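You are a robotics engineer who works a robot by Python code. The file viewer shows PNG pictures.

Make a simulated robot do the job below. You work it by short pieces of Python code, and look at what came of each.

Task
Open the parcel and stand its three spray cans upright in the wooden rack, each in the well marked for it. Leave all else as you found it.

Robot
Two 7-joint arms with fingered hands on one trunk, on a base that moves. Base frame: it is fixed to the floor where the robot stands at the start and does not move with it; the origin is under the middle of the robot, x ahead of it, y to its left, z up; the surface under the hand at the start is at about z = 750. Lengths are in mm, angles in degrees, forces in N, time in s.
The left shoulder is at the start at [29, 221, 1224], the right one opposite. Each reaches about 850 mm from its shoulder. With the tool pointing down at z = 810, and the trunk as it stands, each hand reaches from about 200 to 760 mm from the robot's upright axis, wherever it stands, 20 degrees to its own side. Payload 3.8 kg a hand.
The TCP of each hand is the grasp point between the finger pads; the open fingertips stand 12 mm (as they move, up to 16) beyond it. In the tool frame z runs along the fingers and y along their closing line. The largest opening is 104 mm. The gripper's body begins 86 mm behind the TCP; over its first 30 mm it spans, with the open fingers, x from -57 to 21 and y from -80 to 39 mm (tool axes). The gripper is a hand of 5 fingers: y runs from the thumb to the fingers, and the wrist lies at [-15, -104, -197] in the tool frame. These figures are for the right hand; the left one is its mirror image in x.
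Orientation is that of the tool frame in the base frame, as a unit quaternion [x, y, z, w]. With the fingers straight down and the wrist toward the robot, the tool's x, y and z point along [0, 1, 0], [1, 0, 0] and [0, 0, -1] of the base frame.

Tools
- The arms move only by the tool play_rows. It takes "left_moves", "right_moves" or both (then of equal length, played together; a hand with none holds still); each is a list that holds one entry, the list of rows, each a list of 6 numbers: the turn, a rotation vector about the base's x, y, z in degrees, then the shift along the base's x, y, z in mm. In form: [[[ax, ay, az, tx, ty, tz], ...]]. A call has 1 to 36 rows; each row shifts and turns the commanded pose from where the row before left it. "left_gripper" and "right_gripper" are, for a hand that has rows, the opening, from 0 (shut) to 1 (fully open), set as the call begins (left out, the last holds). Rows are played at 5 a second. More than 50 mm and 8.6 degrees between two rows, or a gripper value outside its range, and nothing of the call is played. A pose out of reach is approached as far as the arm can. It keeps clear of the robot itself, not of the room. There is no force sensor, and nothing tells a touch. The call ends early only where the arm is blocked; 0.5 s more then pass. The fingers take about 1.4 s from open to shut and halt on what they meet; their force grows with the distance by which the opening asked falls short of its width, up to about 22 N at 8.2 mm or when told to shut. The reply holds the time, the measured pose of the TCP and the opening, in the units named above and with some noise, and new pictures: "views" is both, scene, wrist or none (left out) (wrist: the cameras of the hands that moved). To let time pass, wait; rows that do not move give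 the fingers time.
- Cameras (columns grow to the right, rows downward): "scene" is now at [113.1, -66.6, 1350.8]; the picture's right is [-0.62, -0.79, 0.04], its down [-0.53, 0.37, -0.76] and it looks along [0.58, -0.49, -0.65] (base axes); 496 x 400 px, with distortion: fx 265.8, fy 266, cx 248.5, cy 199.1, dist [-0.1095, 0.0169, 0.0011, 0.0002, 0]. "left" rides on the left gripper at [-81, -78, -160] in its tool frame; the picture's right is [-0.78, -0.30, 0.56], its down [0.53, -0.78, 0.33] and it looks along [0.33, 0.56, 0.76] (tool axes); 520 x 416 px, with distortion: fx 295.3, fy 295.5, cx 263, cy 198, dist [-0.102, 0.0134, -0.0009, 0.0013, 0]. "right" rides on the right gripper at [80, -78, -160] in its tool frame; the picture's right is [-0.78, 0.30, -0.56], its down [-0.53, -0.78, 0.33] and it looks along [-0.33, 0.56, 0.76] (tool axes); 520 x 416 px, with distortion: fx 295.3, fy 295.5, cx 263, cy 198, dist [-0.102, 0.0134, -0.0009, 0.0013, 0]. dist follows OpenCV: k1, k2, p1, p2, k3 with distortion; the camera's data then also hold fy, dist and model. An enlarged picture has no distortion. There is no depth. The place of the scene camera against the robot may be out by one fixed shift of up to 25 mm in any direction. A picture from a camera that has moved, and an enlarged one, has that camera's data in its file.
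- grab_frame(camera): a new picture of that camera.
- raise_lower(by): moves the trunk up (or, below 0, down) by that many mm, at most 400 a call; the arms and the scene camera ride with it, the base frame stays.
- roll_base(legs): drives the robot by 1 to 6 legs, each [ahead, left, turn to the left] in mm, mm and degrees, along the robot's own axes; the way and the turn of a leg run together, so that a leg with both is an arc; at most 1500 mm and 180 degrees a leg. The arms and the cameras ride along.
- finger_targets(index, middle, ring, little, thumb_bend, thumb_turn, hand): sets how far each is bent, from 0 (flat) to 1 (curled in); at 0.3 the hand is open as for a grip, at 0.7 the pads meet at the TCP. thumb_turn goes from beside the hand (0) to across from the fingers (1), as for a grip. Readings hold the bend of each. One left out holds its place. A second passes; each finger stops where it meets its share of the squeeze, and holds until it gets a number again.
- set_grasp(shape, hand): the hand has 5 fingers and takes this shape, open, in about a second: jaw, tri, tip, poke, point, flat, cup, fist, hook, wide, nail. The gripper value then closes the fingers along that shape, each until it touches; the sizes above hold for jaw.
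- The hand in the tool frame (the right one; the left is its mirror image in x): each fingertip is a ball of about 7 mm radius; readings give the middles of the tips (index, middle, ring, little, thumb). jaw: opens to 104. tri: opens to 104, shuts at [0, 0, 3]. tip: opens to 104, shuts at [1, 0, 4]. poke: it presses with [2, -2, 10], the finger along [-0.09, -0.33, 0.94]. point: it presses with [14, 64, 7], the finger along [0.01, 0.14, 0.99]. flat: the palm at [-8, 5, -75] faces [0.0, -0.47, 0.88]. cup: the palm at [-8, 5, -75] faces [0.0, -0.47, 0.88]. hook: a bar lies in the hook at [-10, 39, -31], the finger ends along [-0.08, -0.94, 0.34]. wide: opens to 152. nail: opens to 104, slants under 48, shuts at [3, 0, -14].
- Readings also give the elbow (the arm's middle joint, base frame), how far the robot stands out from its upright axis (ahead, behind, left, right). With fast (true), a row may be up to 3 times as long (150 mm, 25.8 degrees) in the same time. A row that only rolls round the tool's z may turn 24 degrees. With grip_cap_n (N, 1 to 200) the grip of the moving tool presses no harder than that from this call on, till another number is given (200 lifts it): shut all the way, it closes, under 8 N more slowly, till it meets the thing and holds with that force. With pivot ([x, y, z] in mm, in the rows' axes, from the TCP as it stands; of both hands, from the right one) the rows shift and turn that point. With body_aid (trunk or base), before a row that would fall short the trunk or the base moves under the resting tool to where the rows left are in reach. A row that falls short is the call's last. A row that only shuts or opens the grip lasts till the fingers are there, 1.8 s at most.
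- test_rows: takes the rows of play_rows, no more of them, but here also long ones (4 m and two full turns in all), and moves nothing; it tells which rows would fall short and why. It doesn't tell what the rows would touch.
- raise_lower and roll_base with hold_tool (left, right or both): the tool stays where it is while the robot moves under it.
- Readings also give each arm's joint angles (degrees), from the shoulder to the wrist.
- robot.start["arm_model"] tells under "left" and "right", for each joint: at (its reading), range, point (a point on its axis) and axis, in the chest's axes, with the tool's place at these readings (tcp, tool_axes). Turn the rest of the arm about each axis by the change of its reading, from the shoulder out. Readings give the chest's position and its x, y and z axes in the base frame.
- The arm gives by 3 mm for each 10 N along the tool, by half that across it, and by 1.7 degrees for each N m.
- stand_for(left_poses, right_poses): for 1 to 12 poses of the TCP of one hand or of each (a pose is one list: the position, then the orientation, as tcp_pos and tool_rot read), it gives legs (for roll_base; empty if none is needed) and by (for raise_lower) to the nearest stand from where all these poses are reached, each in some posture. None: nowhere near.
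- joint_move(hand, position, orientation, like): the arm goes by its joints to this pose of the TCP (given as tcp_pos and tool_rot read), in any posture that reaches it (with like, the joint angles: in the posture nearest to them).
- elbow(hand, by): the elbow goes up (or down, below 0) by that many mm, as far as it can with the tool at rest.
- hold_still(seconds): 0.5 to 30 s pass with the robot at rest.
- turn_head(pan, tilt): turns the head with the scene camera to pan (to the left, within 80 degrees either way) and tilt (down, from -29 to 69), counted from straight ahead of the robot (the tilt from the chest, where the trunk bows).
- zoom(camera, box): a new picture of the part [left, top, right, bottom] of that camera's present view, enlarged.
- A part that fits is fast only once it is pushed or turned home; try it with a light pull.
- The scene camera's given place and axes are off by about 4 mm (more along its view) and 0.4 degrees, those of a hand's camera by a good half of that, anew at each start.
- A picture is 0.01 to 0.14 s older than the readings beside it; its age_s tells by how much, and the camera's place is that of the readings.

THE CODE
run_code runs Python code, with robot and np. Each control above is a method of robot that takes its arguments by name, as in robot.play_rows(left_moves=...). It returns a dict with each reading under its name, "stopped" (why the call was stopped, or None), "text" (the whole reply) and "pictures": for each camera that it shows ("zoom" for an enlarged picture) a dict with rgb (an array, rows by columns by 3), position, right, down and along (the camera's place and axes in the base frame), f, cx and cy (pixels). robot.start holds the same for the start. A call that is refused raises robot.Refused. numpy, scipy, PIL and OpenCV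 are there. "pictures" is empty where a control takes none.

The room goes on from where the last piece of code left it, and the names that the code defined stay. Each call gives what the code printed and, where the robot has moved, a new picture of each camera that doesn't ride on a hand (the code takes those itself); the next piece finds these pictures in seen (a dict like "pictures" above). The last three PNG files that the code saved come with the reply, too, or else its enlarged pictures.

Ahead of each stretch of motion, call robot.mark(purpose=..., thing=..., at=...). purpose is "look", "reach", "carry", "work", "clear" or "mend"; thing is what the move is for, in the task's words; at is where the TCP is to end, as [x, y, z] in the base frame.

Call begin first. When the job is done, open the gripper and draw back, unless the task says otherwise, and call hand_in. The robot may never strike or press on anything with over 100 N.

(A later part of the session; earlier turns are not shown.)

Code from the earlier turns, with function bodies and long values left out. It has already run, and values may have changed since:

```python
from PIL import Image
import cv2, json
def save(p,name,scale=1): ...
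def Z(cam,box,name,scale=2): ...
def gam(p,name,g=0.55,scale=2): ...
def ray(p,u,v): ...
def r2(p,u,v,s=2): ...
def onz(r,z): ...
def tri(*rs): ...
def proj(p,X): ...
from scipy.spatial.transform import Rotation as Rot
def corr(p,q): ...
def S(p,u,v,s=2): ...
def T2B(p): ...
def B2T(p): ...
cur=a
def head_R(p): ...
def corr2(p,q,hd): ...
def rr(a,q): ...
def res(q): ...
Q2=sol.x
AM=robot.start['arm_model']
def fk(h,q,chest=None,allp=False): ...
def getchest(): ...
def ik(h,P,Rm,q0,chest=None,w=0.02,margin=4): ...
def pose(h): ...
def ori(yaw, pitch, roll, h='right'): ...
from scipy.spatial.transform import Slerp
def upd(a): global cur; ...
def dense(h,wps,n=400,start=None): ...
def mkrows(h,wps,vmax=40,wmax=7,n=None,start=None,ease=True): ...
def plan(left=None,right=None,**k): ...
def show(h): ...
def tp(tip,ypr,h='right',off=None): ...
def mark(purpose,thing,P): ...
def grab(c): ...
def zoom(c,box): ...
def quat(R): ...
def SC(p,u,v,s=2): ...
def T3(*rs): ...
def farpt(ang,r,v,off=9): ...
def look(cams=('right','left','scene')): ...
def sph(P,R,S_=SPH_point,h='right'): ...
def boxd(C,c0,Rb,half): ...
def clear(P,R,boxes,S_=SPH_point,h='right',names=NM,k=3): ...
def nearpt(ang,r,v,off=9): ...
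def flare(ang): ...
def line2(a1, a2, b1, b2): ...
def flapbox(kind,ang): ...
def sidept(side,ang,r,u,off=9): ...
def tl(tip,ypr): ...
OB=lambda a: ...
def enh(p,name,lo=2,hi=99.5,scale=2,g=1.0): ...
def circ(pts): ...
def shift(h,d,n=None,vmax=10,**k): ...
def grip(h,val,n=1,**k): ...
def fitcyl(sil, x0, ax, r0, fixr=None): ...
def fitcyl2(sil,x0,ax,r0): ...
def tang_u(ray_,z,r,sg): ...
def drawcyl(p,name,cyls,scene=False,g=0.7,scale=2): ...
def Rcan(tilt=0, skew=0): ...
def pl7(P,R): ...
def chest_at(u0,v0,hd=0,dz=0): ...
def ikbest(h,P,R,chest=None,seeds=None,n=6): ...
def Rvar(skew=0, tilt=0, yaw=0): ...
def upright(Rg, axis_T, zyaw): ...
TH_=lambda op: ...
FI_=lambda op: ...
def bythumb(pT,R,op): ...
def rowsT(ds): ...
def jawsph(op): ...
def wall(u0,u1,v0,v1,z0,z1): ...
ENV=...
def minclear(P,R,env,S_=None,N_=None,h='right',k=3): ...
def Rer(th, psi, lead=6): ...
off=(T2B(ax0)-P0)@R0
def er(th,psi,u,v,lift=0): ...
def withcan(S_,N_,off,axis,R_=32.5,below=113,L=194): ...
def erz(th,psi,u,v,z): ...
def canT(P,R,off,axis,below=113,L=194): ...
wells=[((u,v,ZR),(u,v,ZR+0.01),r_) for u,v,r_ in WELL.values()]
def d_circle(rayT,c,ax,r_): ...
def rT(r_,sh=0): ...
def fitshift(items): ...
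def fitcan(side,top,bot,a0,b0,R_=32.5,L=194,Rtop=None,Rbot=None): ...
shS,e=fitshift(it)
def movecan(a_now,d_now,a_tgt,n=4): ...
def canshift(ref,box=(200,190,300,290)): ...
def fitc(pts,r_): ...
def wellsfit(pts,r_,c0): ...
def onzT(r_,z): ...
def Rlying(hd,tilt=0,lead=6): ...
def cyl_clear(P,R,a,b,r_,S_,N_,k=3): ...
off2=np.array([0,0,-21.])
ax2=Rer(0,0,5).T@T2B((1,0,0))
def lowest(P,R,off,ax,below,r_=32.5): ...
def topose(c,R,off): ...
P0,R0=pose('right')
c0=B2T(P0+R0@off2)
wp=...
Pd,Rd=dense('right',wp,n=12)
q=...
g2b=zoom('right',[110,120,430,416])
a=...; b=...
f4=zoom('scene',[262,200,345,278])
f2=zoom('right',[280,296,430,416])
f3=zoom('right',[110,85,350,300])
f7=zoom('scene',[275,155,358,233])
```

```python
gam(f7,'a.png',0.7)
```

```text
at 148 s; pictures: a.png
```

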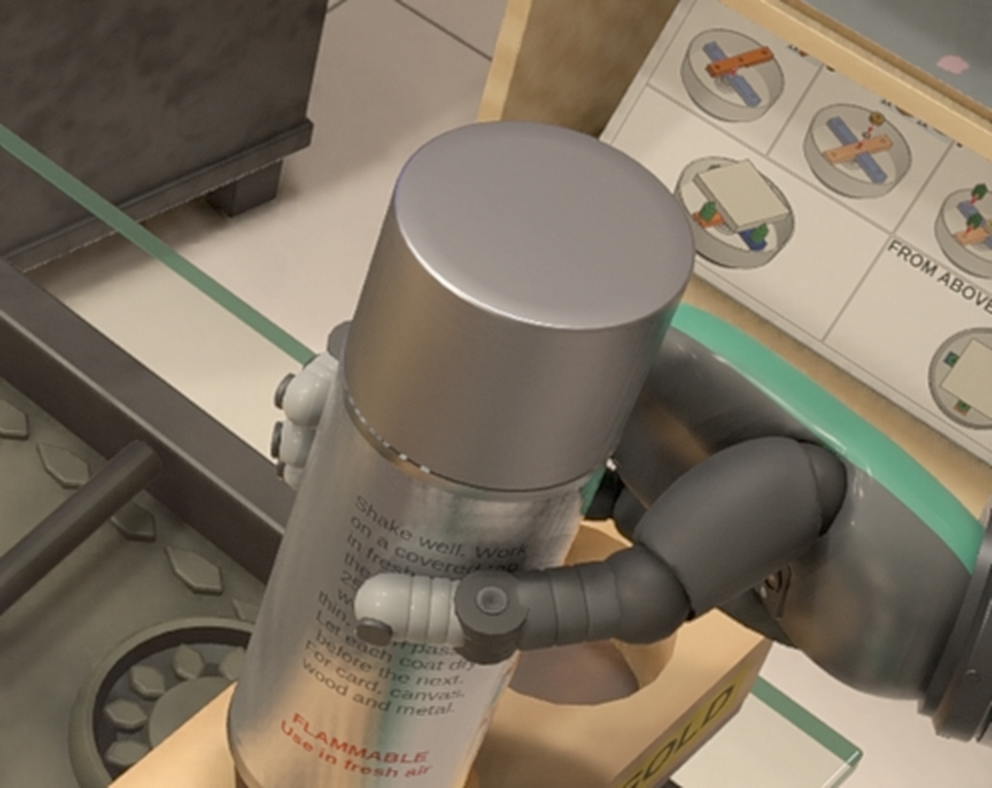

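```python
import inspect
itS=[(SC(f4,*c),'V') for c in [(197,495),(215,452),(270,428),(345,448),(378,512),(355,568),(300,589),(235,568)]]+[(SC(f4,*c),'S') for c in [(366,335),(378,372),(440,423),(510,437),(575,415),(607,372)]]+[(SC(f4,*c),'G') for c in [(665,244),(735,247),(785,220)]]
itH=[(r2(f2,*c),'V') for c in [(139,510),(178,372),(258,314),(350,338),(397,465),(375,590),(260,686),(175,630)]]+[(r2(f2,*c),'S') for c in [(568,412),(618,460),(695,496),(785,502)]]
shS,eS=fitshift(itS); shH,eH=fitshift(itH)
print(shS,eS);print(shH,eH)
side=[rT(SC(f4,*c),shS) for c in [(400,110),(365,235),(590,335),(628,235)]]+[rT(r2(f2,*c),shH) for c in [(225,224),(400,337)]]+[rT(r2(f3,*c),shH) for c in [(445,80),(580,210),(715,340),(100,475),(260,577),(420,680)]]+[rT(SC(f7,*c),shS) for c in [(393,205),(350,345),(688,290),(625,430)]]
top=[rT(r2(f3,*c),shH) for c in [(81,455),(425,61)]]+[rT(SC(f7,*c),shS) for c in [(430,142),(510,122),(610,145),(680,210)]]
bot=[rT(SC(f4,*c),shS) for c in [(359,285),(385,338),(440,376),(500,388),(555,373)]]+[rT(r2(f2,*c),shH) for c in [(460,378),(520,405),(580,411),(650,398),(720,360)]]
print(a,b)
a1,d1,e=fitcan(side,top,bot,a,b,R_=32.2,Rtop=31.3,Rbot=32.2)
print(a1,d1,np.degrees(np.arccos(d1[2])),e)
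show('right')
```

```text
[-2.   4.2  1.9] [-0.   0.5  0.1  0.7  0.4  0.5  0.2 -0.5  0.1  0.7  0.   0.   0.   0.1
  0.6  0.1 -0.6 -0.3  0.6  0.3]
[ 1.4  0.4 -0.1] [ 0.1  0.6  0.3  0.7  0.   0.1  0.3 -0.6  0.2  0.5  0.4  0.3  0.2  0.1
 -0. ]
[ 505.  -632.4  828.5] [ 505.3 -632.  1022.5]
[ 509.4 -623.9  825. ] [-0.  -0.1  1. ] 4.241771686984835 [ 1.1 -0.1  0.1 -1.6 -0.5 -0.5 -0.6 -0.5 -0.3 -0.  -0.1 -0.1 -0.5 -1.
  0.   0.1  0.2  0.2  0.7  0.5  0.6 -0.1 -0.1  0.3  0.3  0.4  0.1 -0.3
  0.1  0.2  0.3  0.5]
right tcp [ 516.2 -614.4  929.6] open 44.0 q [-45.8, 53.8, 0.4, 79.2, 20.3, 55.7, 112.8] elbow [ 142.  -651.4 1197.5] bend [0.54, 0.53, 0.5, 0.45, 0.52, 1.0]
  tips [[ 541.6 -624.4  934.5]
 [ 542.9 -627.2  918.9]
 [ 543.2 -633.5  902. ]
 [ 542.7 -650.   888.9]
 [ 491.4 -595.9  929.8]]
at 148 s; pictures: none, as the robot has not moved
```

```python
np.set_printoptions(precision=3,suppress=True)
print(d1)
P0,R0=pose('right')
# can in tool frame
offS=R0.T@(T2B(a1)-P0); axS=R0.T@T2B(d1); print(offS,axS)
w=movecan(a1,d1,(505.6,-630.4,804))
print(B2T(w[0]))
kw=plan(right=[w],n=4)
print(robot.test_rows(**kw)['text'][:300])
mark('carry','silver spray can',w[0])
upd(robot.play_rows(**kw)); show('right')
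print(cur['text'][:200])
print(f4['rgb'].shape,f2['rgb'].shape,f3['rgb'].shape,f7['rgb'].shape)
```

```text
[-0.03  -0.068  0.997]
[-105.24    -0.784   -2.174] [ 0.987  0.01  -0.163]
[ 515.516 -613.9    907.49 ]
every row is in reach
right fingertips at the last pose, as now bent (base frame): [[306.0, -768.0, 914.0], [305.0, -771.0, 897.0], [302.0, -778.0, 881.0], [296.0, -793.0, 869.0], [267.0, -724.0, 908.0]]
right tcp [ 516.775 -613.687  906.5  ] open 44.1 q [-42.7, 52.9, -2.2, 76.4, 18.2, 54.3, 110.6] elbow [ 146.816 -645.555 1188.6  ] bend [0.55, 0.54, 0.51, 0.45, 0.51, 1.0]
  tips [[ 542.097 -624.727  911.599]
 [ 540.95  -626.975  895.799]
 [ 541.668 -634.354  880.493]
 [ 542.295 -651.86   867.545]
 [ 492.008 -595.194  906.072]]
t: 149.4
left_tcp_pos: [696.4, -106.2, 1160.5]
left_tool_rot: [0.99, 0.135, 0.008, 0.045]
left_opening: 3.3
left_shape: jaw
left_bend: [0.69, 0.69, 0.71, 0.46, 0.69, 1.0]
left_fingertips: [[-6.0, 9.6,
(394, 496, 3) (417, 520, 3) (417, 520, 3) (394, 496, 3)
at 149 s; pictures: scene
```

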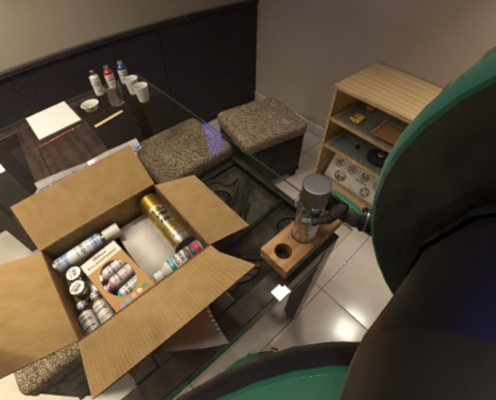

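```python
def boxat(p,PT,hw,scene=False):
    pp=corr2(p,Q2,cur['robot x, y, heading'][2]) if scene else p
    c=proj(pp,T2B(np.array(PT,float))[None])[0]; H,Wd=p['rgb'].shape[:2]; hh=hw*H/Wd
    x=np.clip(c[0],hw,Wd-hw); y=np.clip(c[1],hh,H-hh); return [x-hw,y-hh,x+hw,y+hh]
ps=grab('scene'); ph=grab('right')
g1=zoom('scene',boxat(ps,(506,-600,805),42,True)); g2=zoom('right',boxat(ph,(506,-600,800),90))
def savg(p,name,g=0.7,s=2):
    Image.fromarray(cv2.resize((255*(p['rgb']/255.)**g).astype(np.uint8),None,fx=s,fy=s,interpolation=cv2.INTER_CUBIC)).save(name)
savg(g1,'a.png'); savg(g2,'b.png'); savg(ph,'c.png')
```

```text
at 149 s; pictures: a.png, b.png, c.png
```

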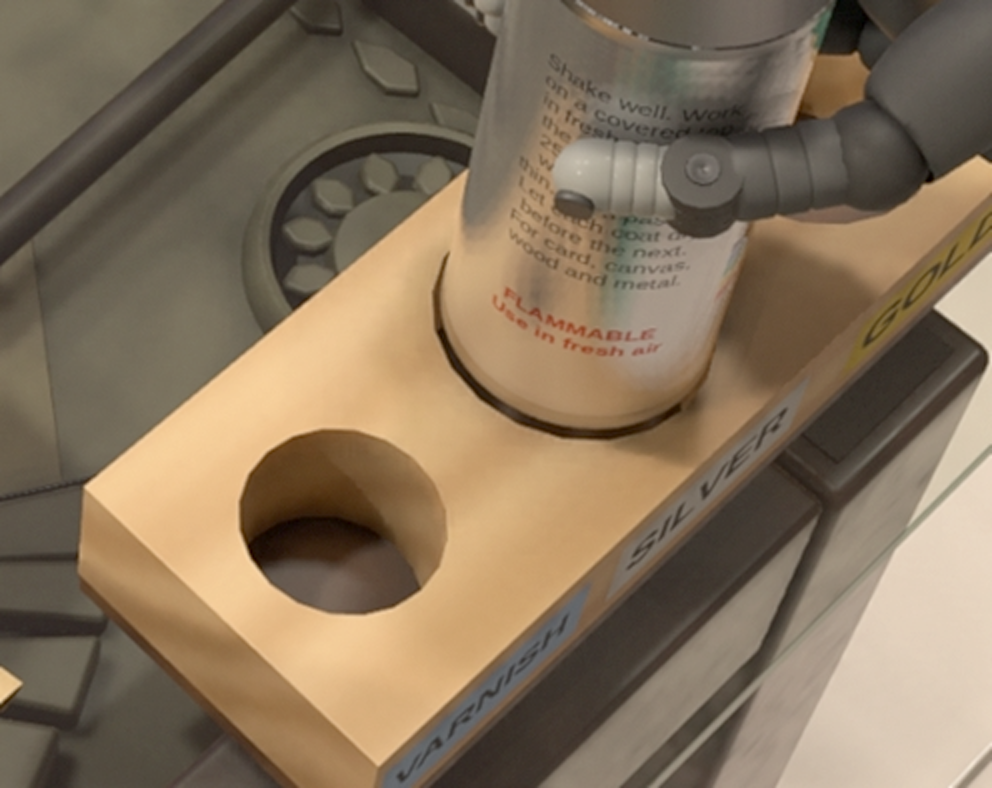

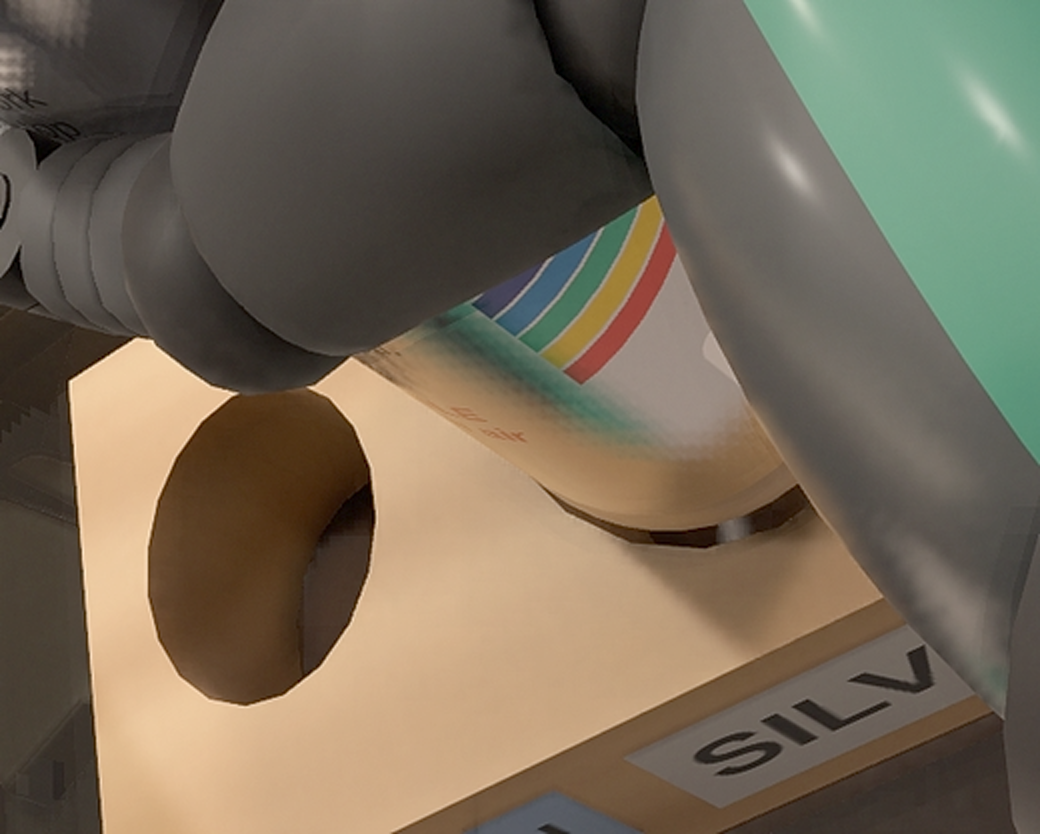

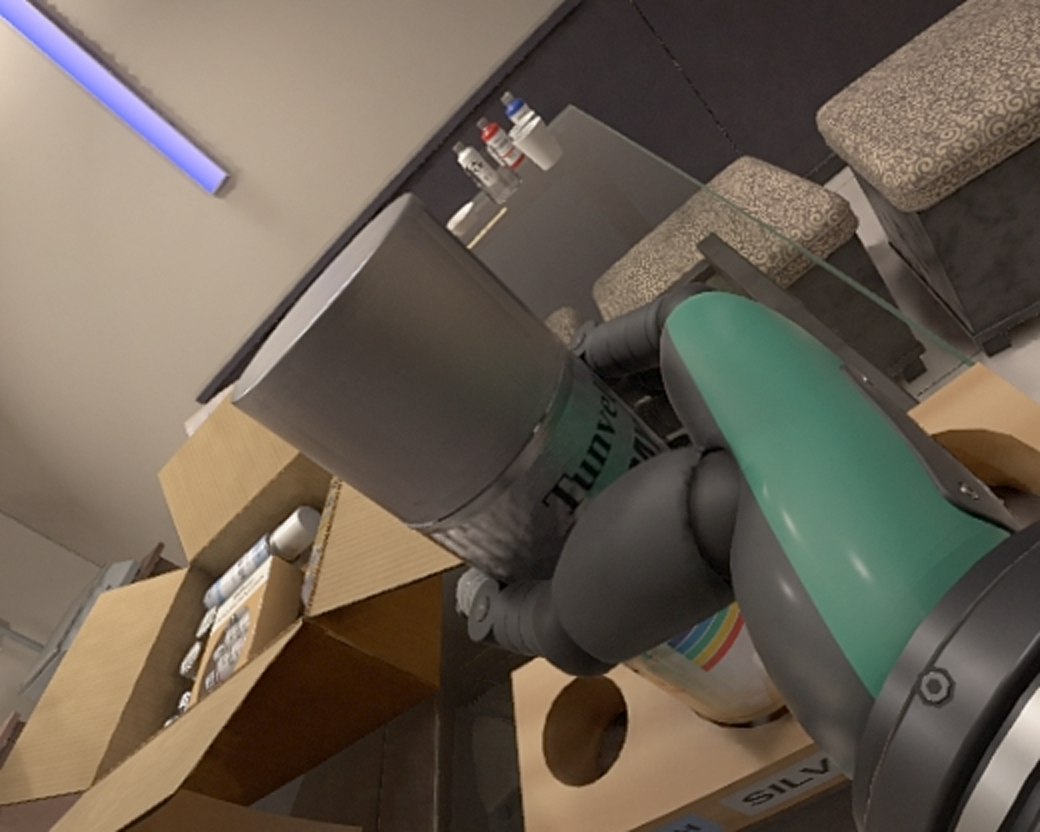

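```python
itS=[(SC(g1,*c),'V') for c in [(240,512),(272,448),(330,429),(410,453),(447,525),(425,585),(365,612),(300,606),(252,565)]]+[(SC(g1,*c),'S') for c in [(447,255),(434,293),(436,335),(477,395),(555,435),(640,430),(678,412)]]
itH=[(r2(g2,*c),'V') for c in [(148,567),(165,490),(195,425),(345,415),(371,470),(375,540),(352,625),(300,685),(245,705),(195,688),(157,635)]]+[(r2(g2,*c),'S') for c in [(568,512),(625,541),(710,548),(785,528)]]
shS,eS=fitshift(itS); shH,eH=fitshift(itH)
print(shS,eS);print(shH,eH)
side=[rT(SC(g1,*c),shS) for c in [(500,30),(462,200),(750,230),(722,330),(825,40)]]+[rT(r2(g2,*c),shH) for c in [(360,358),(535,478)]]+[rT(r2(ph,*c),shH) for c in [(420,202),(560,345),(250,412),(410,525)]]
top=[rT(r2(ph,*c),shH) for c in [(233,398),(405,194)]]
bot=[rT(SC(g1,*c),shS) for c in [(443,300),(450,335),(490,385),(550,418),(600,424),(660,410),(700,380)]]+[rT(r2(g2,*c),shH) for c in [(560,495),(620,522),(690,530),(750,515),(790,490)]]
P0,R0=pose('right'); am=B2T(P0+R0@offS); bm=am+194*B2T(R0@axS); print(am,B2T(R0@axS))
a1,d1,e=fitcan(side,top,bot,am,bm,R_=32.2,Rtop=31.3,Rbot=32.2)
print(a1,d1,np.degrees(np.arccos(d1[2])),e)
drawcyl(g2,'a.png',[(a1-shH,a1-shH+194*d1,32.2)])
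```

```text
[-1.206  2.558 -1.169] [-0.5 -0.  -0.1  0.6  0.2  0.2 -0.4  0.5  0.4 -0.1 -0.   0.5  0.1  0.1
 -0.4 -0.  -0.2  0.4 -0.2]
[ 1.483  1.412 -1.32 ] [ 0.  -0.2  0.9  0.2  0.2  0.1  0.3 -0.1 -0.2 -0.2  0.1  0.3  0.3  0.1
  0.4  0.2  0.2 -0.2]
[ 507.425 -629.879  802.908] [-0.005 -0.003  1.   ]
[ 505.378 -630.844  802.512] [ 0.01  -0.003  1.   ] 0.6270058655719947 [-0.5  0.  -1.   0.3  0.9 -0.3  0.1 -0.7 -1.7 -0.9 -0.3 -0.3  0.   0.2
  0.3 -0.3 -0.1 -0.3 -0.3  0.3  0.2 -0.   0.2  0.2 -0.1]
at 149 s; pictures: a.png
```

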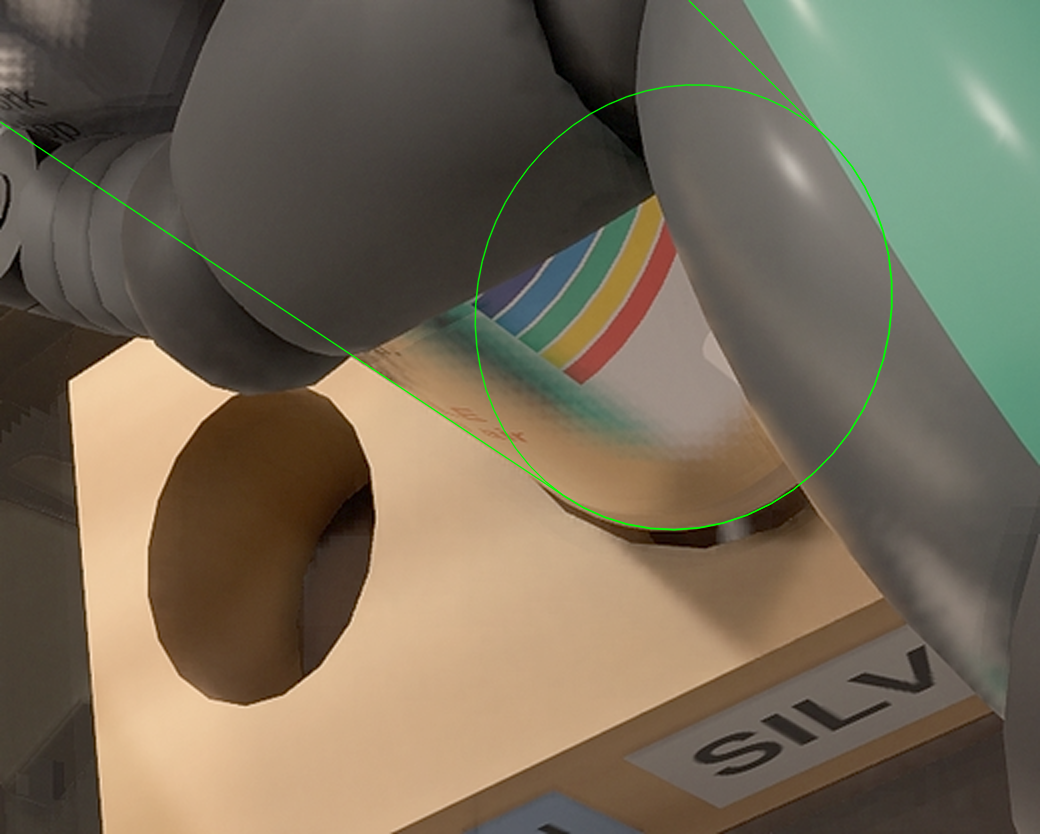

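```python
Pb,Rb=pose('right')
mark('carry','silver spray can',Pb+np.array([0,0,-45]))
upd(robot.play_rows(right_moves=[list(rowsT([(0.2,0,-2),(0.1,0,-2),(0,0,-2),(0,0,-2),(0,0,-2)]))] if np.ndim(rowsT([(0,0,1)]))==2 else rowsT([(0.2,0,-2),(0.1,0,-2),(0,0,-2),(0,0,-2),(0,0,-2)])))
show('right'); print(B2T(pose('right')[0]-Pb))
g1=zoom('scene',boxat(ps,(506,-600,805),42,True)); g2=zoom('right',boxat(ph,(506,-600,800),90))
savg(g1,'a.png'); savg(g2,'b.png')
```

```text
right tcp [ 517.36  -612.635  898.3  ] open 44.1 q [-40.4, 52.2, -4.0, 74.2, 17.4, 54.8, 110.6] elbow [ 149.44  -643.365 1183.9  ] bend [0.55, 0.54, 0.51, 0.45, 0.5, 1.0]
  tips [[ 542.694 -623.671  903.344]
 [ 541.472 -626.007  887.563]
 [ 542.112 -633.474  872.296]
 [ 542.662 -651.053  859.445]
 [ 492.61  -594.119  897.882]]
[ 0.585  1.053 -8.2  ]
at 151 s; pictures: scene, a.png, b.png
```

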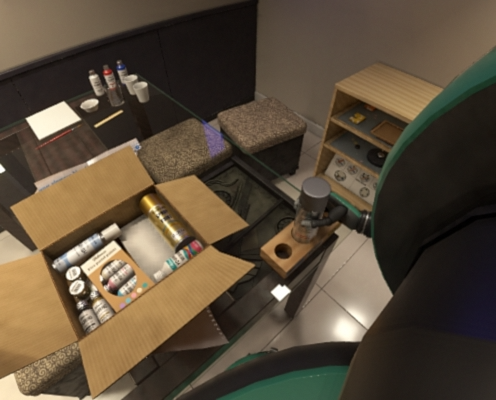

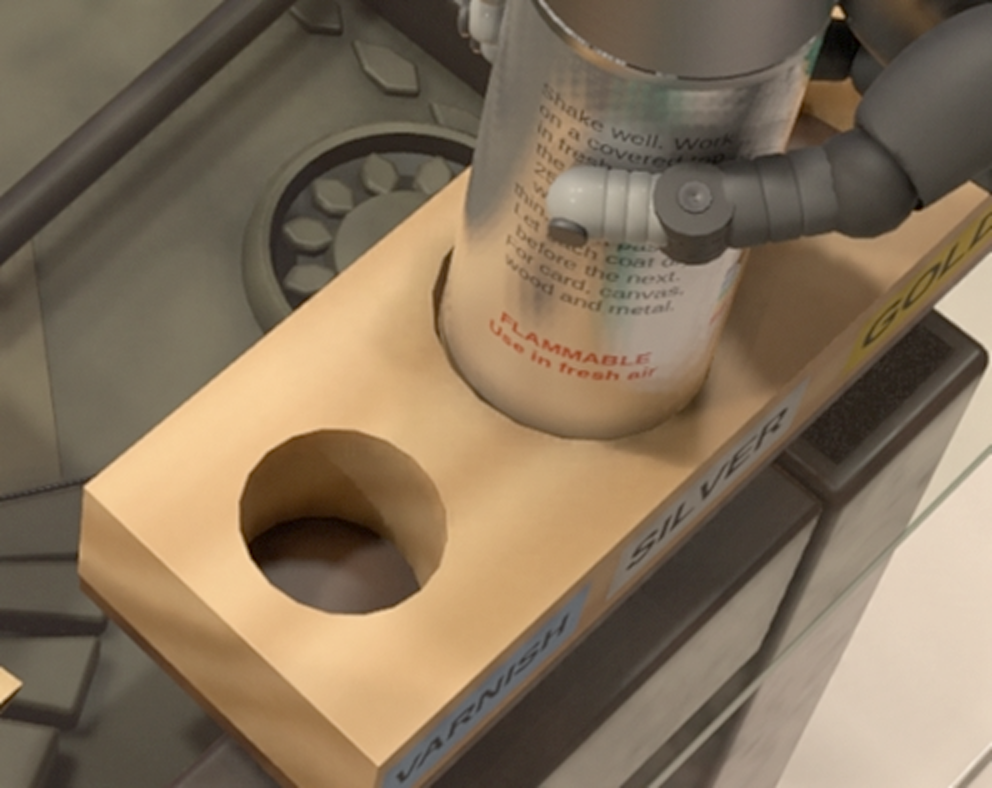

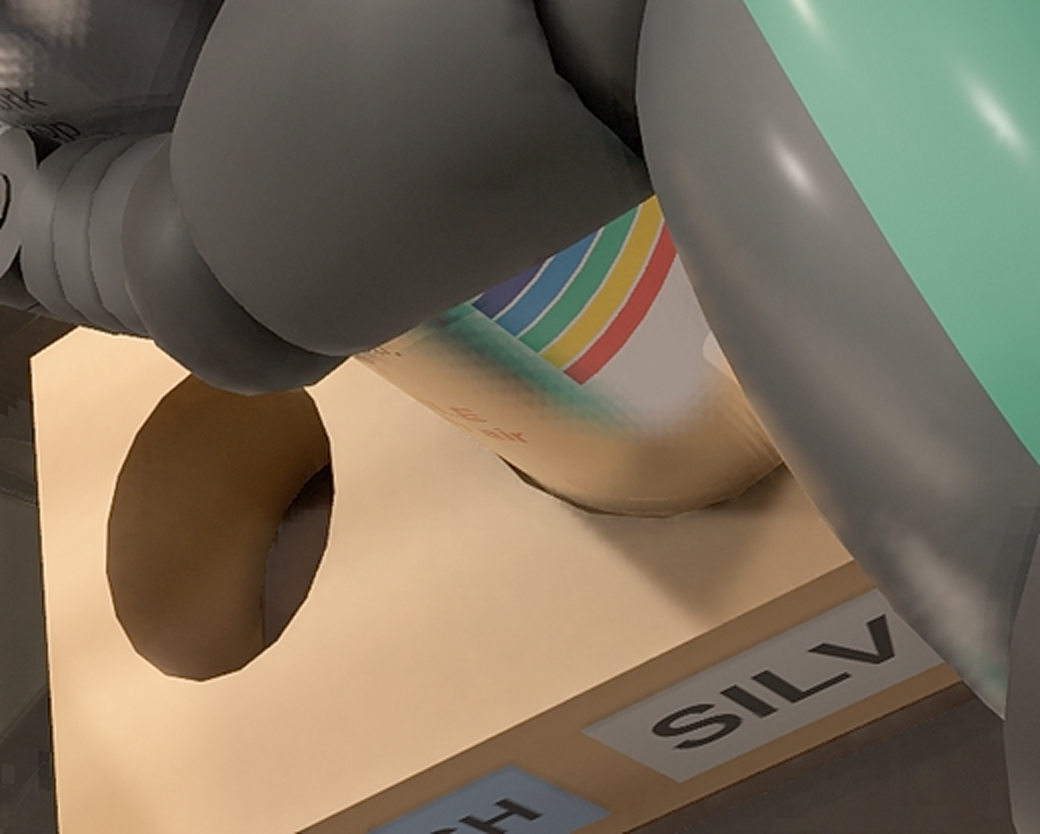

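```python
Pb,Rb=pose('right')
rr=rowsT([(0.2,-0.2,-4),(0.1,-0.1,-5),(0,0,-6),(0,0,-6),(0,0,-6),(0,0,-4),(0,0,-3),(0,0,-2)])
print(np.shape(rr))
upd(robot.play_rows(right_moves=[list(rr)] if np.ndim(rr)==2 else rr))
show('right'); print(B2T(pose('right')[0]-Pb))
g1=zoom('scene',boxat(ps,(506,-600,805),42,True)); g2=grab('right')
savg(g1,'a.png'); savg(g2,'b.png')
```

```text
(1, 8, 6)
right tcp [ 518.266 -614.013  863.   ] open 44.3 q [-30.1, 48.2, -10.8, 62.8, 13.5, 59.2, 111.7] elbow [ 169.716 -626.834 1154.2  ] bend [0.55, 0.54, 0.52, 0.45, 0.5, 0.99]
  tips [[ 543.438 -625.072  868.656]
 [ 543.154 -628.655  852.178]
 [ 542.358 -634.925  836.839]
 [ 543.774 -652.337  824.186]
 [ 493.829 -596.454  864.344]]
[  0.906  -1.378 -35.3  ]
at 153 s; pictures: scene, a.png, b.png
```

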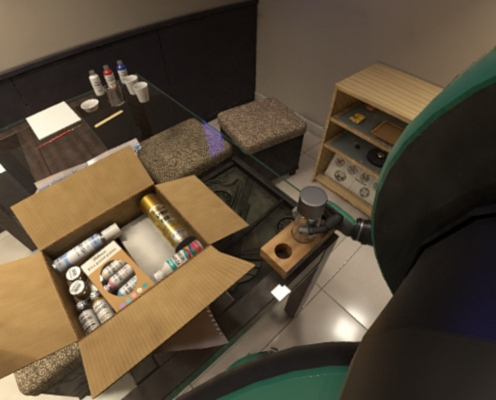

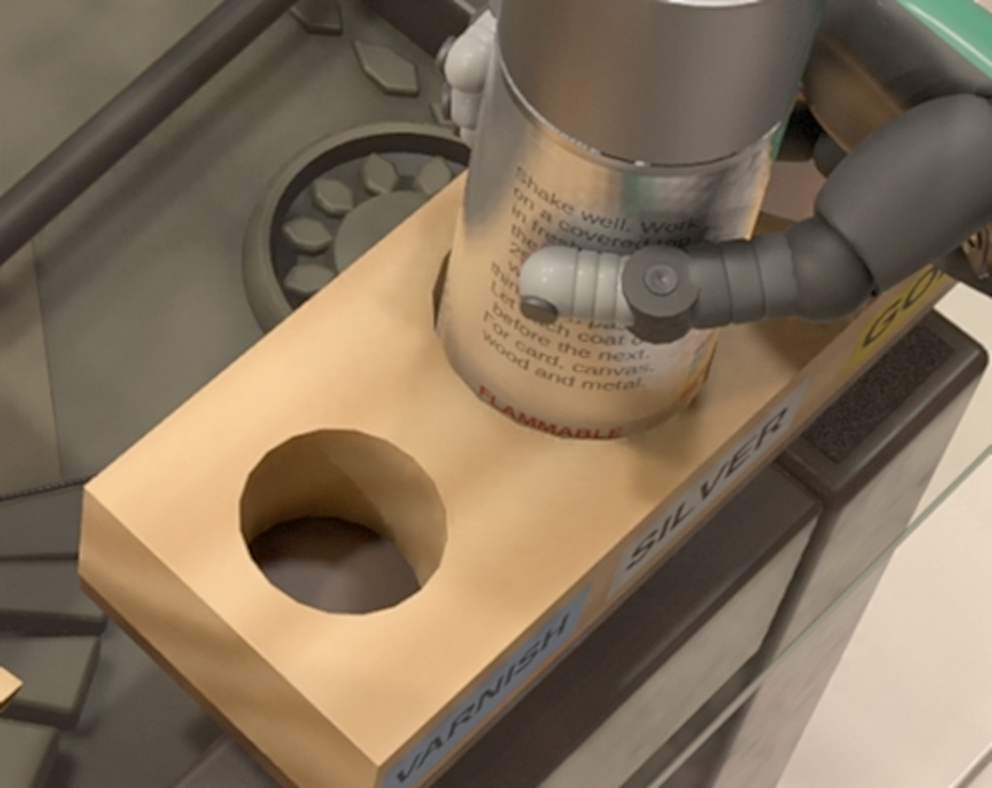

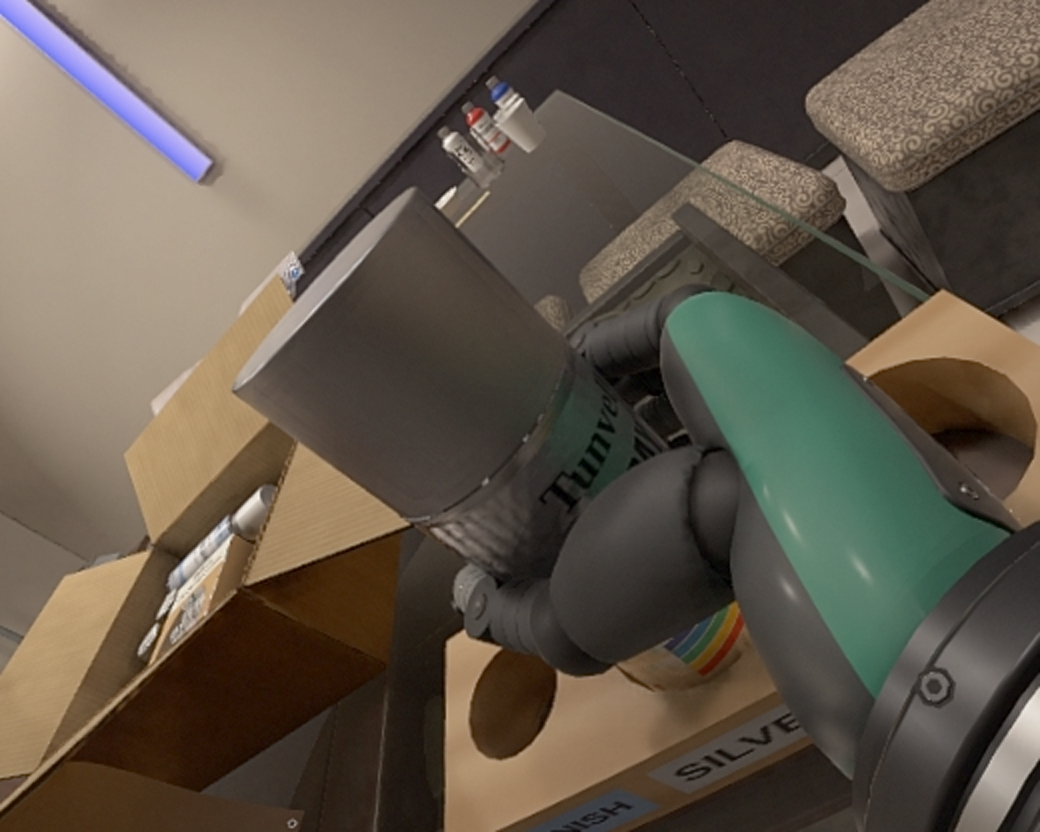

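```python
for k,v in ENV.items(): print(k,[np.round(x,1).tolist() for x in v])
print(off,off2,ax2,offS,axS)
P0,R0=pose('right'); print(B2T(R0[:,0]),B2T(R0[:,1]),B2T(R0[:,2]))
S1,N1=jawsph(104)
aS=np.array([506,-630.7,757.]); bS=aS+[0,0,194]
print('can axis in tool',R0.T@(T2B((506,-630.7,B2T(P0)[2]))-P0))
for dz,dy in [(0,0),(-20,0),(-40,0),(-60,0),(-80,0)]:
    P=P0+R0@np.array([0,dy,dz]); print(dz,B2T(P),cyl_clear(P,R0,aS,bS,32.5,S1,N1),minclear(P,R0,ENV,S1,N1))
print(cur['text'])
```

```text
far [[935.8, -232.0, 907.8], [[0.8, 0.0, -0.6], [0.0, 1.0, 0.0], [0.6, 0.0, 0.8]], [65.0, 168.0, 1.7]]
near [[552.1, -240.0, 891.2], [[-0.9, 0.0, -0.4], [0.0, 1.0, 0.0], [0.4, 0.0, -0.9]], [70.0, 180.0, 1.7]]
R [[750.0, -464.0, 843.8], [[0.0, 1.0, 0.0], [-1.0, 0.0, -0.3], [-0.3, 0.0, 1.0]], [69.0, 131.0, 1.7]]
L [[750.0, -8.2, 898.5], [[0.0, 1.0, 0.0], [0.9, 0.0, 0.5], [0.5, 0.0, -0.9]], [69.0, 131.0, 1.7]]
wN [[617.5, -232.5, 807.0], [[1.0, 0.0, 0.0], [0.0, 1.0, 0.0], [0.0, 0.0, 1.0]], [2.5, 167.5, 59.0]]
wF [[886.0, -232.5, 807.0], [[1.0, 0.0, 0.0], [0.0, 1.0, 0.0], [0.0, 0.0, 1.0]], [2.0, 167.5, 59.0]]
wR [[751.5, -399.0, 806.5], [[1.0, 0.0, 0.0], [0.0, 1.0, 0.0], [0.0, 0.0, 1.0]], [136.5, 2.0, 58.5]]
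rack [[506.0, -639.0, 773.0], [[1.0, 0.0, 0.0], [0.0, 1.0, 0.0], [0.0, 0.0, 1.0]], [46.0, 130.0, 26.0]]
table [[1164.0, -222.5, 744.0], [[1.0, 0.0, 0.0], [0.0, 1.0, 0.0], [0.0, 0.0, 1.0]], [736.0, 552.5, 4.0]]
[-0.665  1.43  10.501] [  0.   0. -21.] [ 0.996  0.    -0.087] [-105.24    -0.784   -2.174] [ 0.987  0.01  -0.163]
[0.072 0.144 0.987] [ 0.849 -0.528  0.015] [ 0.523  0.837 -0.161]
can axis in tool [ -3.294  -1.61  -20.383]
0 [ 518.266 -614.013  863.   ] t3:11 t4:19 i5:19 rack/l0:18 table/l0:68 R/m0:119
-20 [ 507.806 -630.753  866.214] t0:18 i0:22 m0:22 rack/l0:21 table/l0:72 R/m0:139
-40 [ 497.345 -647.494  869.428] t0:20 i0:23 m0:24 rack/l0:24 table/l0:75 R/m0:159
-60 [ 486.885 -664.234  872.642] t0:28 i0:30 m0:32 rack/l0:27 table/l0:78 R/m0:179
-80 [ 476.424 -680.975  875.856] t0:40 i0:41 m0:43 rack/l0:30 table/l0:81 R/m0:199
t: 152.6
left_tcp_pos: [696.3, -106.0, 1160.5]
left_tool_rot: [0.99, 0.135, 0.008, 0.045]
left_opening: 3.3
left_shape: jaw
left_bend: [0.69, 0.69, 0.71, 0.46, 0.69, 1.0]
left_fingertips: [[-6.0, 9.6, 2.2], [11.5, 6.6, 5.6], [26.2, 3.2, 0.5], [43.1, 40.5, -12.4], [-1.6, -6.5, 2.6]]
left_joint angles: [24.7, 58.4, -2.8, 100.8, 90.7, -84.3, -37.8]
left_elbow: [411.1, 147.7, 1210.5]
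right_tcp_pos: [286.2, -750.8, 863.0]
right_tool_rot: [0.717, 0.258, 0.613, -0.21]
right_opening: 44.3
right_shape: jaw
right_bend: [0.55, 0.54, 0.52, 0.45, 0.5, 0.99]
right_fingertips: [[5.8, 27.3, 3.0], [-11.0, 28.7, 2.5], [-27.1, 31.1, -0.7], [-42.0, 41.3, -12.5], [2.1, -30.0, 1.7]]
right_joint angles: [-30.1, 48.2, -10.8, 62.8, 13.5, 59.2, 111.7]
right_elbow: [-47.0, -647.7, 1154.2]
right joints allow a turn about the tool's z of: [60.0, -30.0]
trunk travel left (down, up): [-407.0, 49.0]
robot x, y, heading: [157.0, -260.3, -19.3]
stands out: [524.0, 352.0, 540.0, 591.0]
chest position: [129.8, -251.6, 1338.3]
chest axes: [[0.9434, -0.3316, -0.0073], [0.3316, 0.9434, 0.0002], [0.0068, -0.0026, 1.0]]
head pan, tilt: [-42.0, 50.0]
at 153 s; pictures: none, as the robot has not moved
```

```python
ps=grab('scene')
h1=zoom('scene',[100,170,230,300]); savg(h1,'a.png')
h2=zoom('scene',[30,190,170,330]); savg(h2,'b.png')
drawcyl(h1,'c.png',[(np.array([679,-364,818.7])-shS,np.array([873,-364,818.7])-shS,32.3),(np.array([853,-70,808.5])-shS,np.array([859,-257,808.5])-shS,22.5)],scene=True)
pl=grab('left')
```

```text
at 153 s; pictures: a.png, b.png, c.png
```

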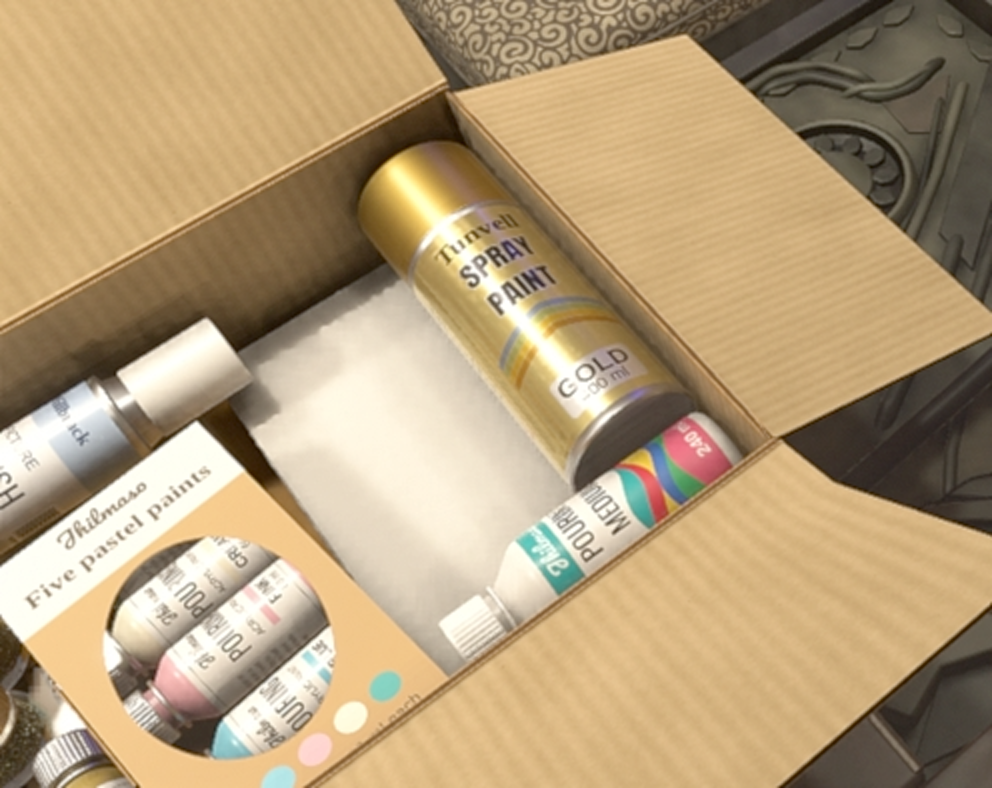

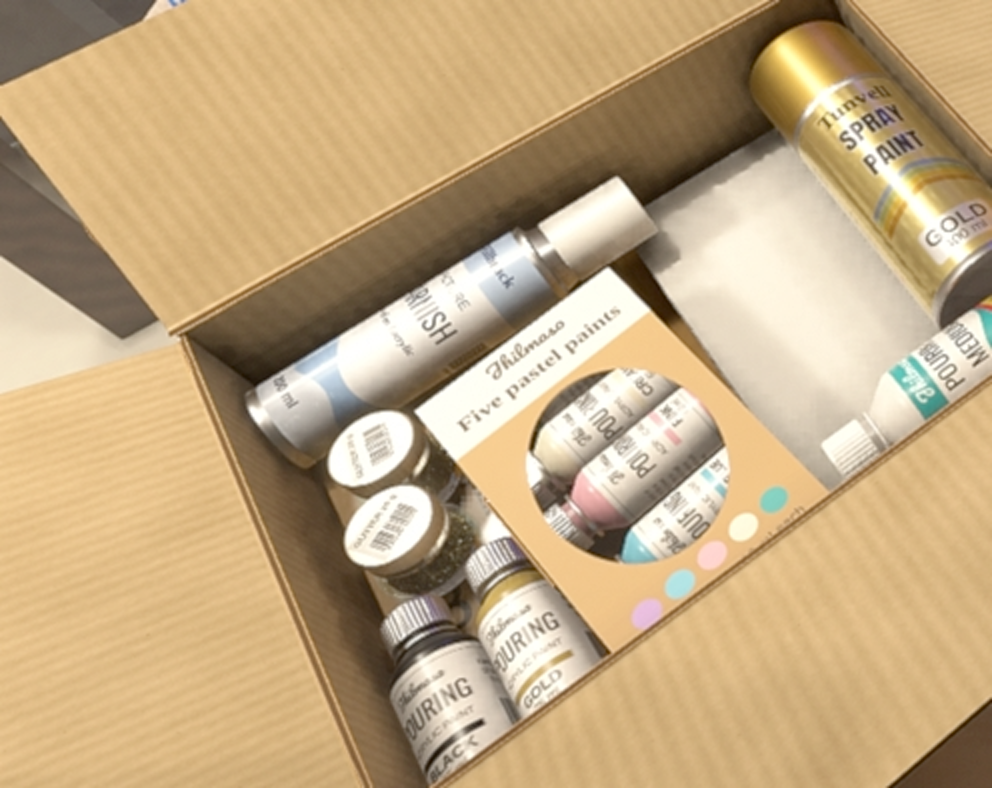

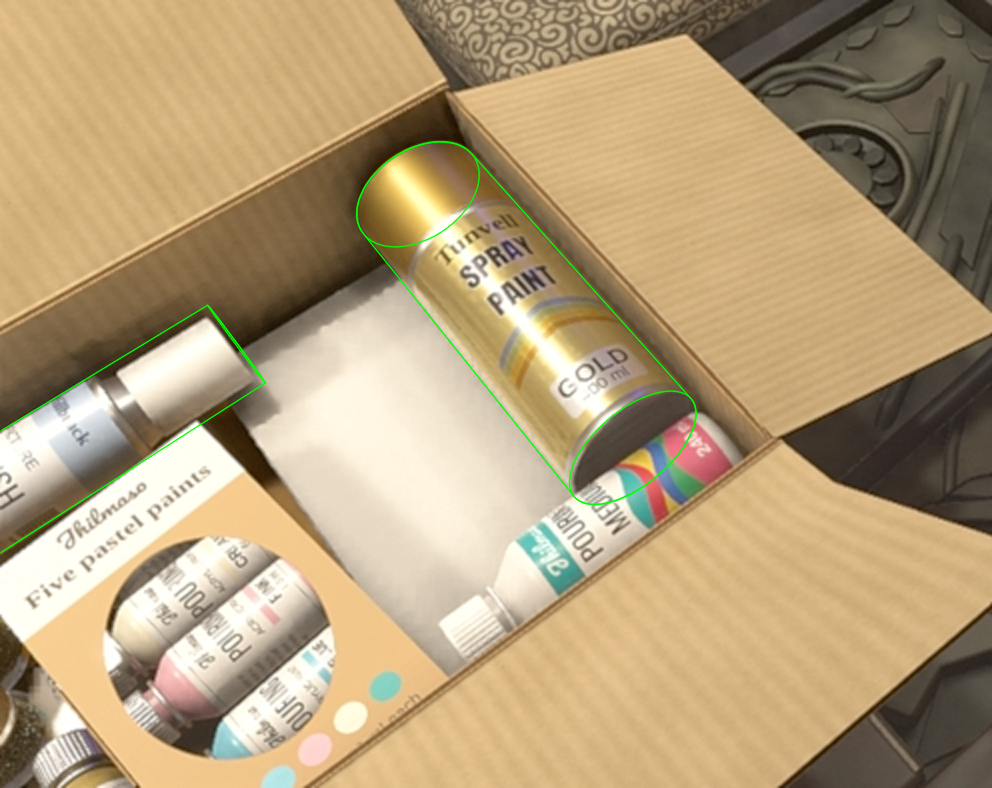

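```python
P0,R0=pose('right')
OP=88; S88,N88=jawsph(OP); TH0=np.array([0,-(OP+15)/2,2.5])
def thumbpose(uvz,tilt): R=Rer(0,tilt,5); return (T2B(uvz)-R@TH0,R)
V1=thumbpose((782,-380.6,854.3+65+110),-20)
wA=[(P0+R0@np.array([0,0,-70.])+[0,0,12],R0),
    (T2B((480,-700,990)),Rer(88,58,5)),
    (T2B((600,-640,1110)),Rer(70,45,5)),
    (T2B((730,-510,1120)),Rer(35,15,5)),V1]
def chk(wps,S_,N_,cyls,env=ENV,n=14,start=None):
    P,R=dense('right',wps,n=n,start=start)
    for p,r in zip(P,R):
        r=r.as_matrix(); print(np.round(B2T(p)),minclear(p,r,env,S_,N_,k=2),'|',' / '.join(cyl_clear(p,r,a_,b_,rr,S_,N_,k=1) for a_,b_,rr in cyls))
CS=(aS,bS,32.5)
chk(wA,S88,N88,[CS])
kw=plan(right=wA); print(len(kw['right_moves'][0])); print(robot.test_rows(**kw)['text'])
def track(wps,q0,chest=None,n=16,start=None):
    P,R=dense('right',wps,n=n,start=start); q=np.array(q0,float)
    for p,r in zip(P,R):
        q,e1,e2=ik('right',p,r.as_matrix(),q,chest); print(np.round(B2T(p)),np.round(q),round(e1,1),round(e2,1))
    return q
q=track(wA,cur['right_joint angles']); print(AM['right']['range'])
```

```text
[ 518. -614.  863.] rack/l0:17 table/l0:68 | t3:11
[ 482. -671.  885.] rack/l0:39 table/l0:90 | t0:27
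[ 480. -695.  949.] rack/l0:102 table/l0:153 | t0:36
[ 487. -697. 1015.] rack/l0:165 table/l0:216 | r0:68
[ 536. -674. 1074.] rack/l0:222 near/t0:265 | l0:96
[ 594. -644. 1109.] rack/l0:260 near/t0:275 | l0:131
[ 636. -614. 1114.] R/l0:272 near/t0:274 | l0:148
[ 675. -576. 1117.] R/l0:265 near/t0:273 | l0:169
[ 707. -539. 1119.] R/r0:262 wR/t0:272 | l1:194
[ 731. -508. 1120.] R/r0:260 wR/t0:261 | l0:217
[ 750. -484. 1114.] R/t0:244 wR/t0:244 | l0:239
[ 765. -462. 1098.] R/t0:219 wR/t0:219 | l0:255
[ 777. -443. 1076.] R/t0:189 wR/t0:189 | l0:268
[ 782. -428. 1049.] R/t0:156 wR/t0:157 | l0:276
24
right hand would fall short: row 14, 15, 16, 17, 18, 19, 20, 21, 22, 23, 24 (row 14: joint 2, 5 at its end (1 is at the shoulder); short by 23.0 mm and 6.0 degrees; another posture of the arm reaches the last pose; with body_aid the robot looks for a place from which the rows are in reach)
right fingertips at the last pose, as now bent (base frame): [[593.0, -689.0, 1055.0], [577.0, -683.0, 1056.0], [561.0, -679.0, 1062.0], [547.0, -679.0, 1077.0], [607.0, -636.0, 1036.0]]
[ 518. -614.  863.] [-30.  48. -11.  63.  13.  59. 112.] 0.0 0.0
[ 484. -667.  881.] [-33.  52.  -9.  57.  15.  67. 116.] 0.0 0.0
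[ 480. -690.  928.] [-45.  58.  -1.  64.  20.  67. 119.] 0.0 0.0
[ 480. -700.  992.] [-62.  55.  22.  77.  13.  62. 128.] 0.0 0.0
[ 505. -688. 1044.] [-62.  39.  43.  97. -21.  46. 158.] 0.0 0.0
[ 556. -663. 1090.] [-62.  40.  46. 108. -27.  31. 168.] 6.8 5.7
[ 603. -638. 1110.] [-62.  47.  42. 114. -22.  15. 168.] 14.5 11.5
[ 639. -611. 1114.] [-62.  54.  51. 127.  56. -30. 100.] 0.0 0.0
[ 672. -579. 1117.] [-54.  68.  44. 130.  40. -48. 124.] 0.0 0.0
[ 701. -546. 1119.] [-55.  90.  43. 128.  41. -62. 143.] 0.0 0.0
[ 725. -517. 1120.] [-58. 109.  47. 122.  52. -72. 153.] 0.0 0.0
[ 741. -495. 1118.] [-61. 124.  50. 113.  62. -80. 154.] 0.0 0.0
[ 756. -475. 1108.] [-62. 139.  48. 102.  72. -84. 153.] 0.0 0.0
[ 769. -457. 1093.] [-62. 143.  46. 100.  75. -83. 149.] 19.2 7.9
[ 778. -441. 1072.] [-62. 143.  45. 100.  75. -82. 146.] 43.2 17.8
[ 782. -428. 1049.] [-62. 143.  44. 101.  76. -81. 144.] 66.2 27.1
[[-66.0, 170.0], [-23.0, 147.0], [-147.0, 147.0], [2.0, 144.0], [-164.0, 164.0], [-115.0, 115.0], [-172.0, 172.0]]
at 153 s; pictures: scene
```

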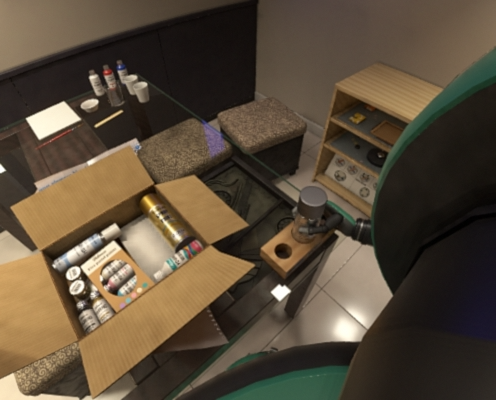

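```python
cp,cR=getchest(); CH0=(cp-np.array([0,0,110.]),cR)
offD=np.array([0,0,-19.])
for nm,w in [('roll0',thumbpose((782,-380.6,854.3),-20)),('roll0 -15',thumbpose((782,-380.6,854.3),-15)),('grasp',topose((782,-320,818.7),Rer(0,0,5),offD)),('grasp+10',topose((782,-320,818.7),Rer(0,10,5),offD))]:
    print(nm,B2T(w[0]))
    for e,m,q in ikbest('right',*w,chest=CH0,seeds=[np.array([78,9,-97,56,63,-95,141.]),np.array([-55,120,47,90,62,-80,150.])],n=6)[:5]: print('   ',e,m,np.round(q))
```

```text
roll0 [ 782.218 -428.142  874.254]
    0.0 8.0 [ 45. -15.  -4.  44. 116. 105. -86.]
    0.0 8.0 [ 45. -15.  -4.  44. 116. 105. -86.]
    0.0 7.0 [  77.    8. -107.   44.   54. -108.  129.]
    0.0 7.0 [  77.    8. -107.   44.   54. -108.  129.]
    0.0 6.0 [  46.  -10.  -16.   44.  -51. -109.   96.]
roll0 -15 [ 782.218 -429.701  870.035]
    0.2 10.0 [  44.  -13.   -4.   49.  -58. -105.   92.]
    0.0 9.0 [  78.   11. -107.   49.   58. -106.  130.]
    0.0 9.0 [ 44. -14.  -2.  49. 119. 104. -89.]
    0.0 9.0 [  78.   11. -107.   49.   58. -106.  130.]
    0.0 9.0 [ 44. -14.  -2.  49. 119. 104. -89.]
grasp [ 780.344 -320.     799.772]
    0.2 18.0 [ 66.  -5. -85.  26.  44. -96. 124.]
    0.2 18.0 [ 66.  -5. -85.  26.  44. -96. 124.]
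    0.2 14.0 [  57.   -9.  -46.   25.    3. -100.  117.]
    0.1 2.0 [ 53. -21.   5.  25. 129.  95. -73.]
    0.1 2.0 [ 53. -21.   5.  25. 129.  95. -73.]
grasp+10 [ 780.344 -316.713  800.06 ]
    0.0 22.0 [ 68.   5. -90.  40.  58. -93. 128.]
    0.0 22.0 [ 67.   5. -87.  40.  55. -93. 127.]
    0.3 14.0 [  49.   -7.  -28.   40.   -7. -101.  109.]
    0.0 4.0 [ 46. -19.   4.  40. 139.  97. -81.]
    0.0 4.0 [ 46. -19.   4.  40. 139.  97. -81.]
at 153 s; pictures: none, as the robot has not moved
```

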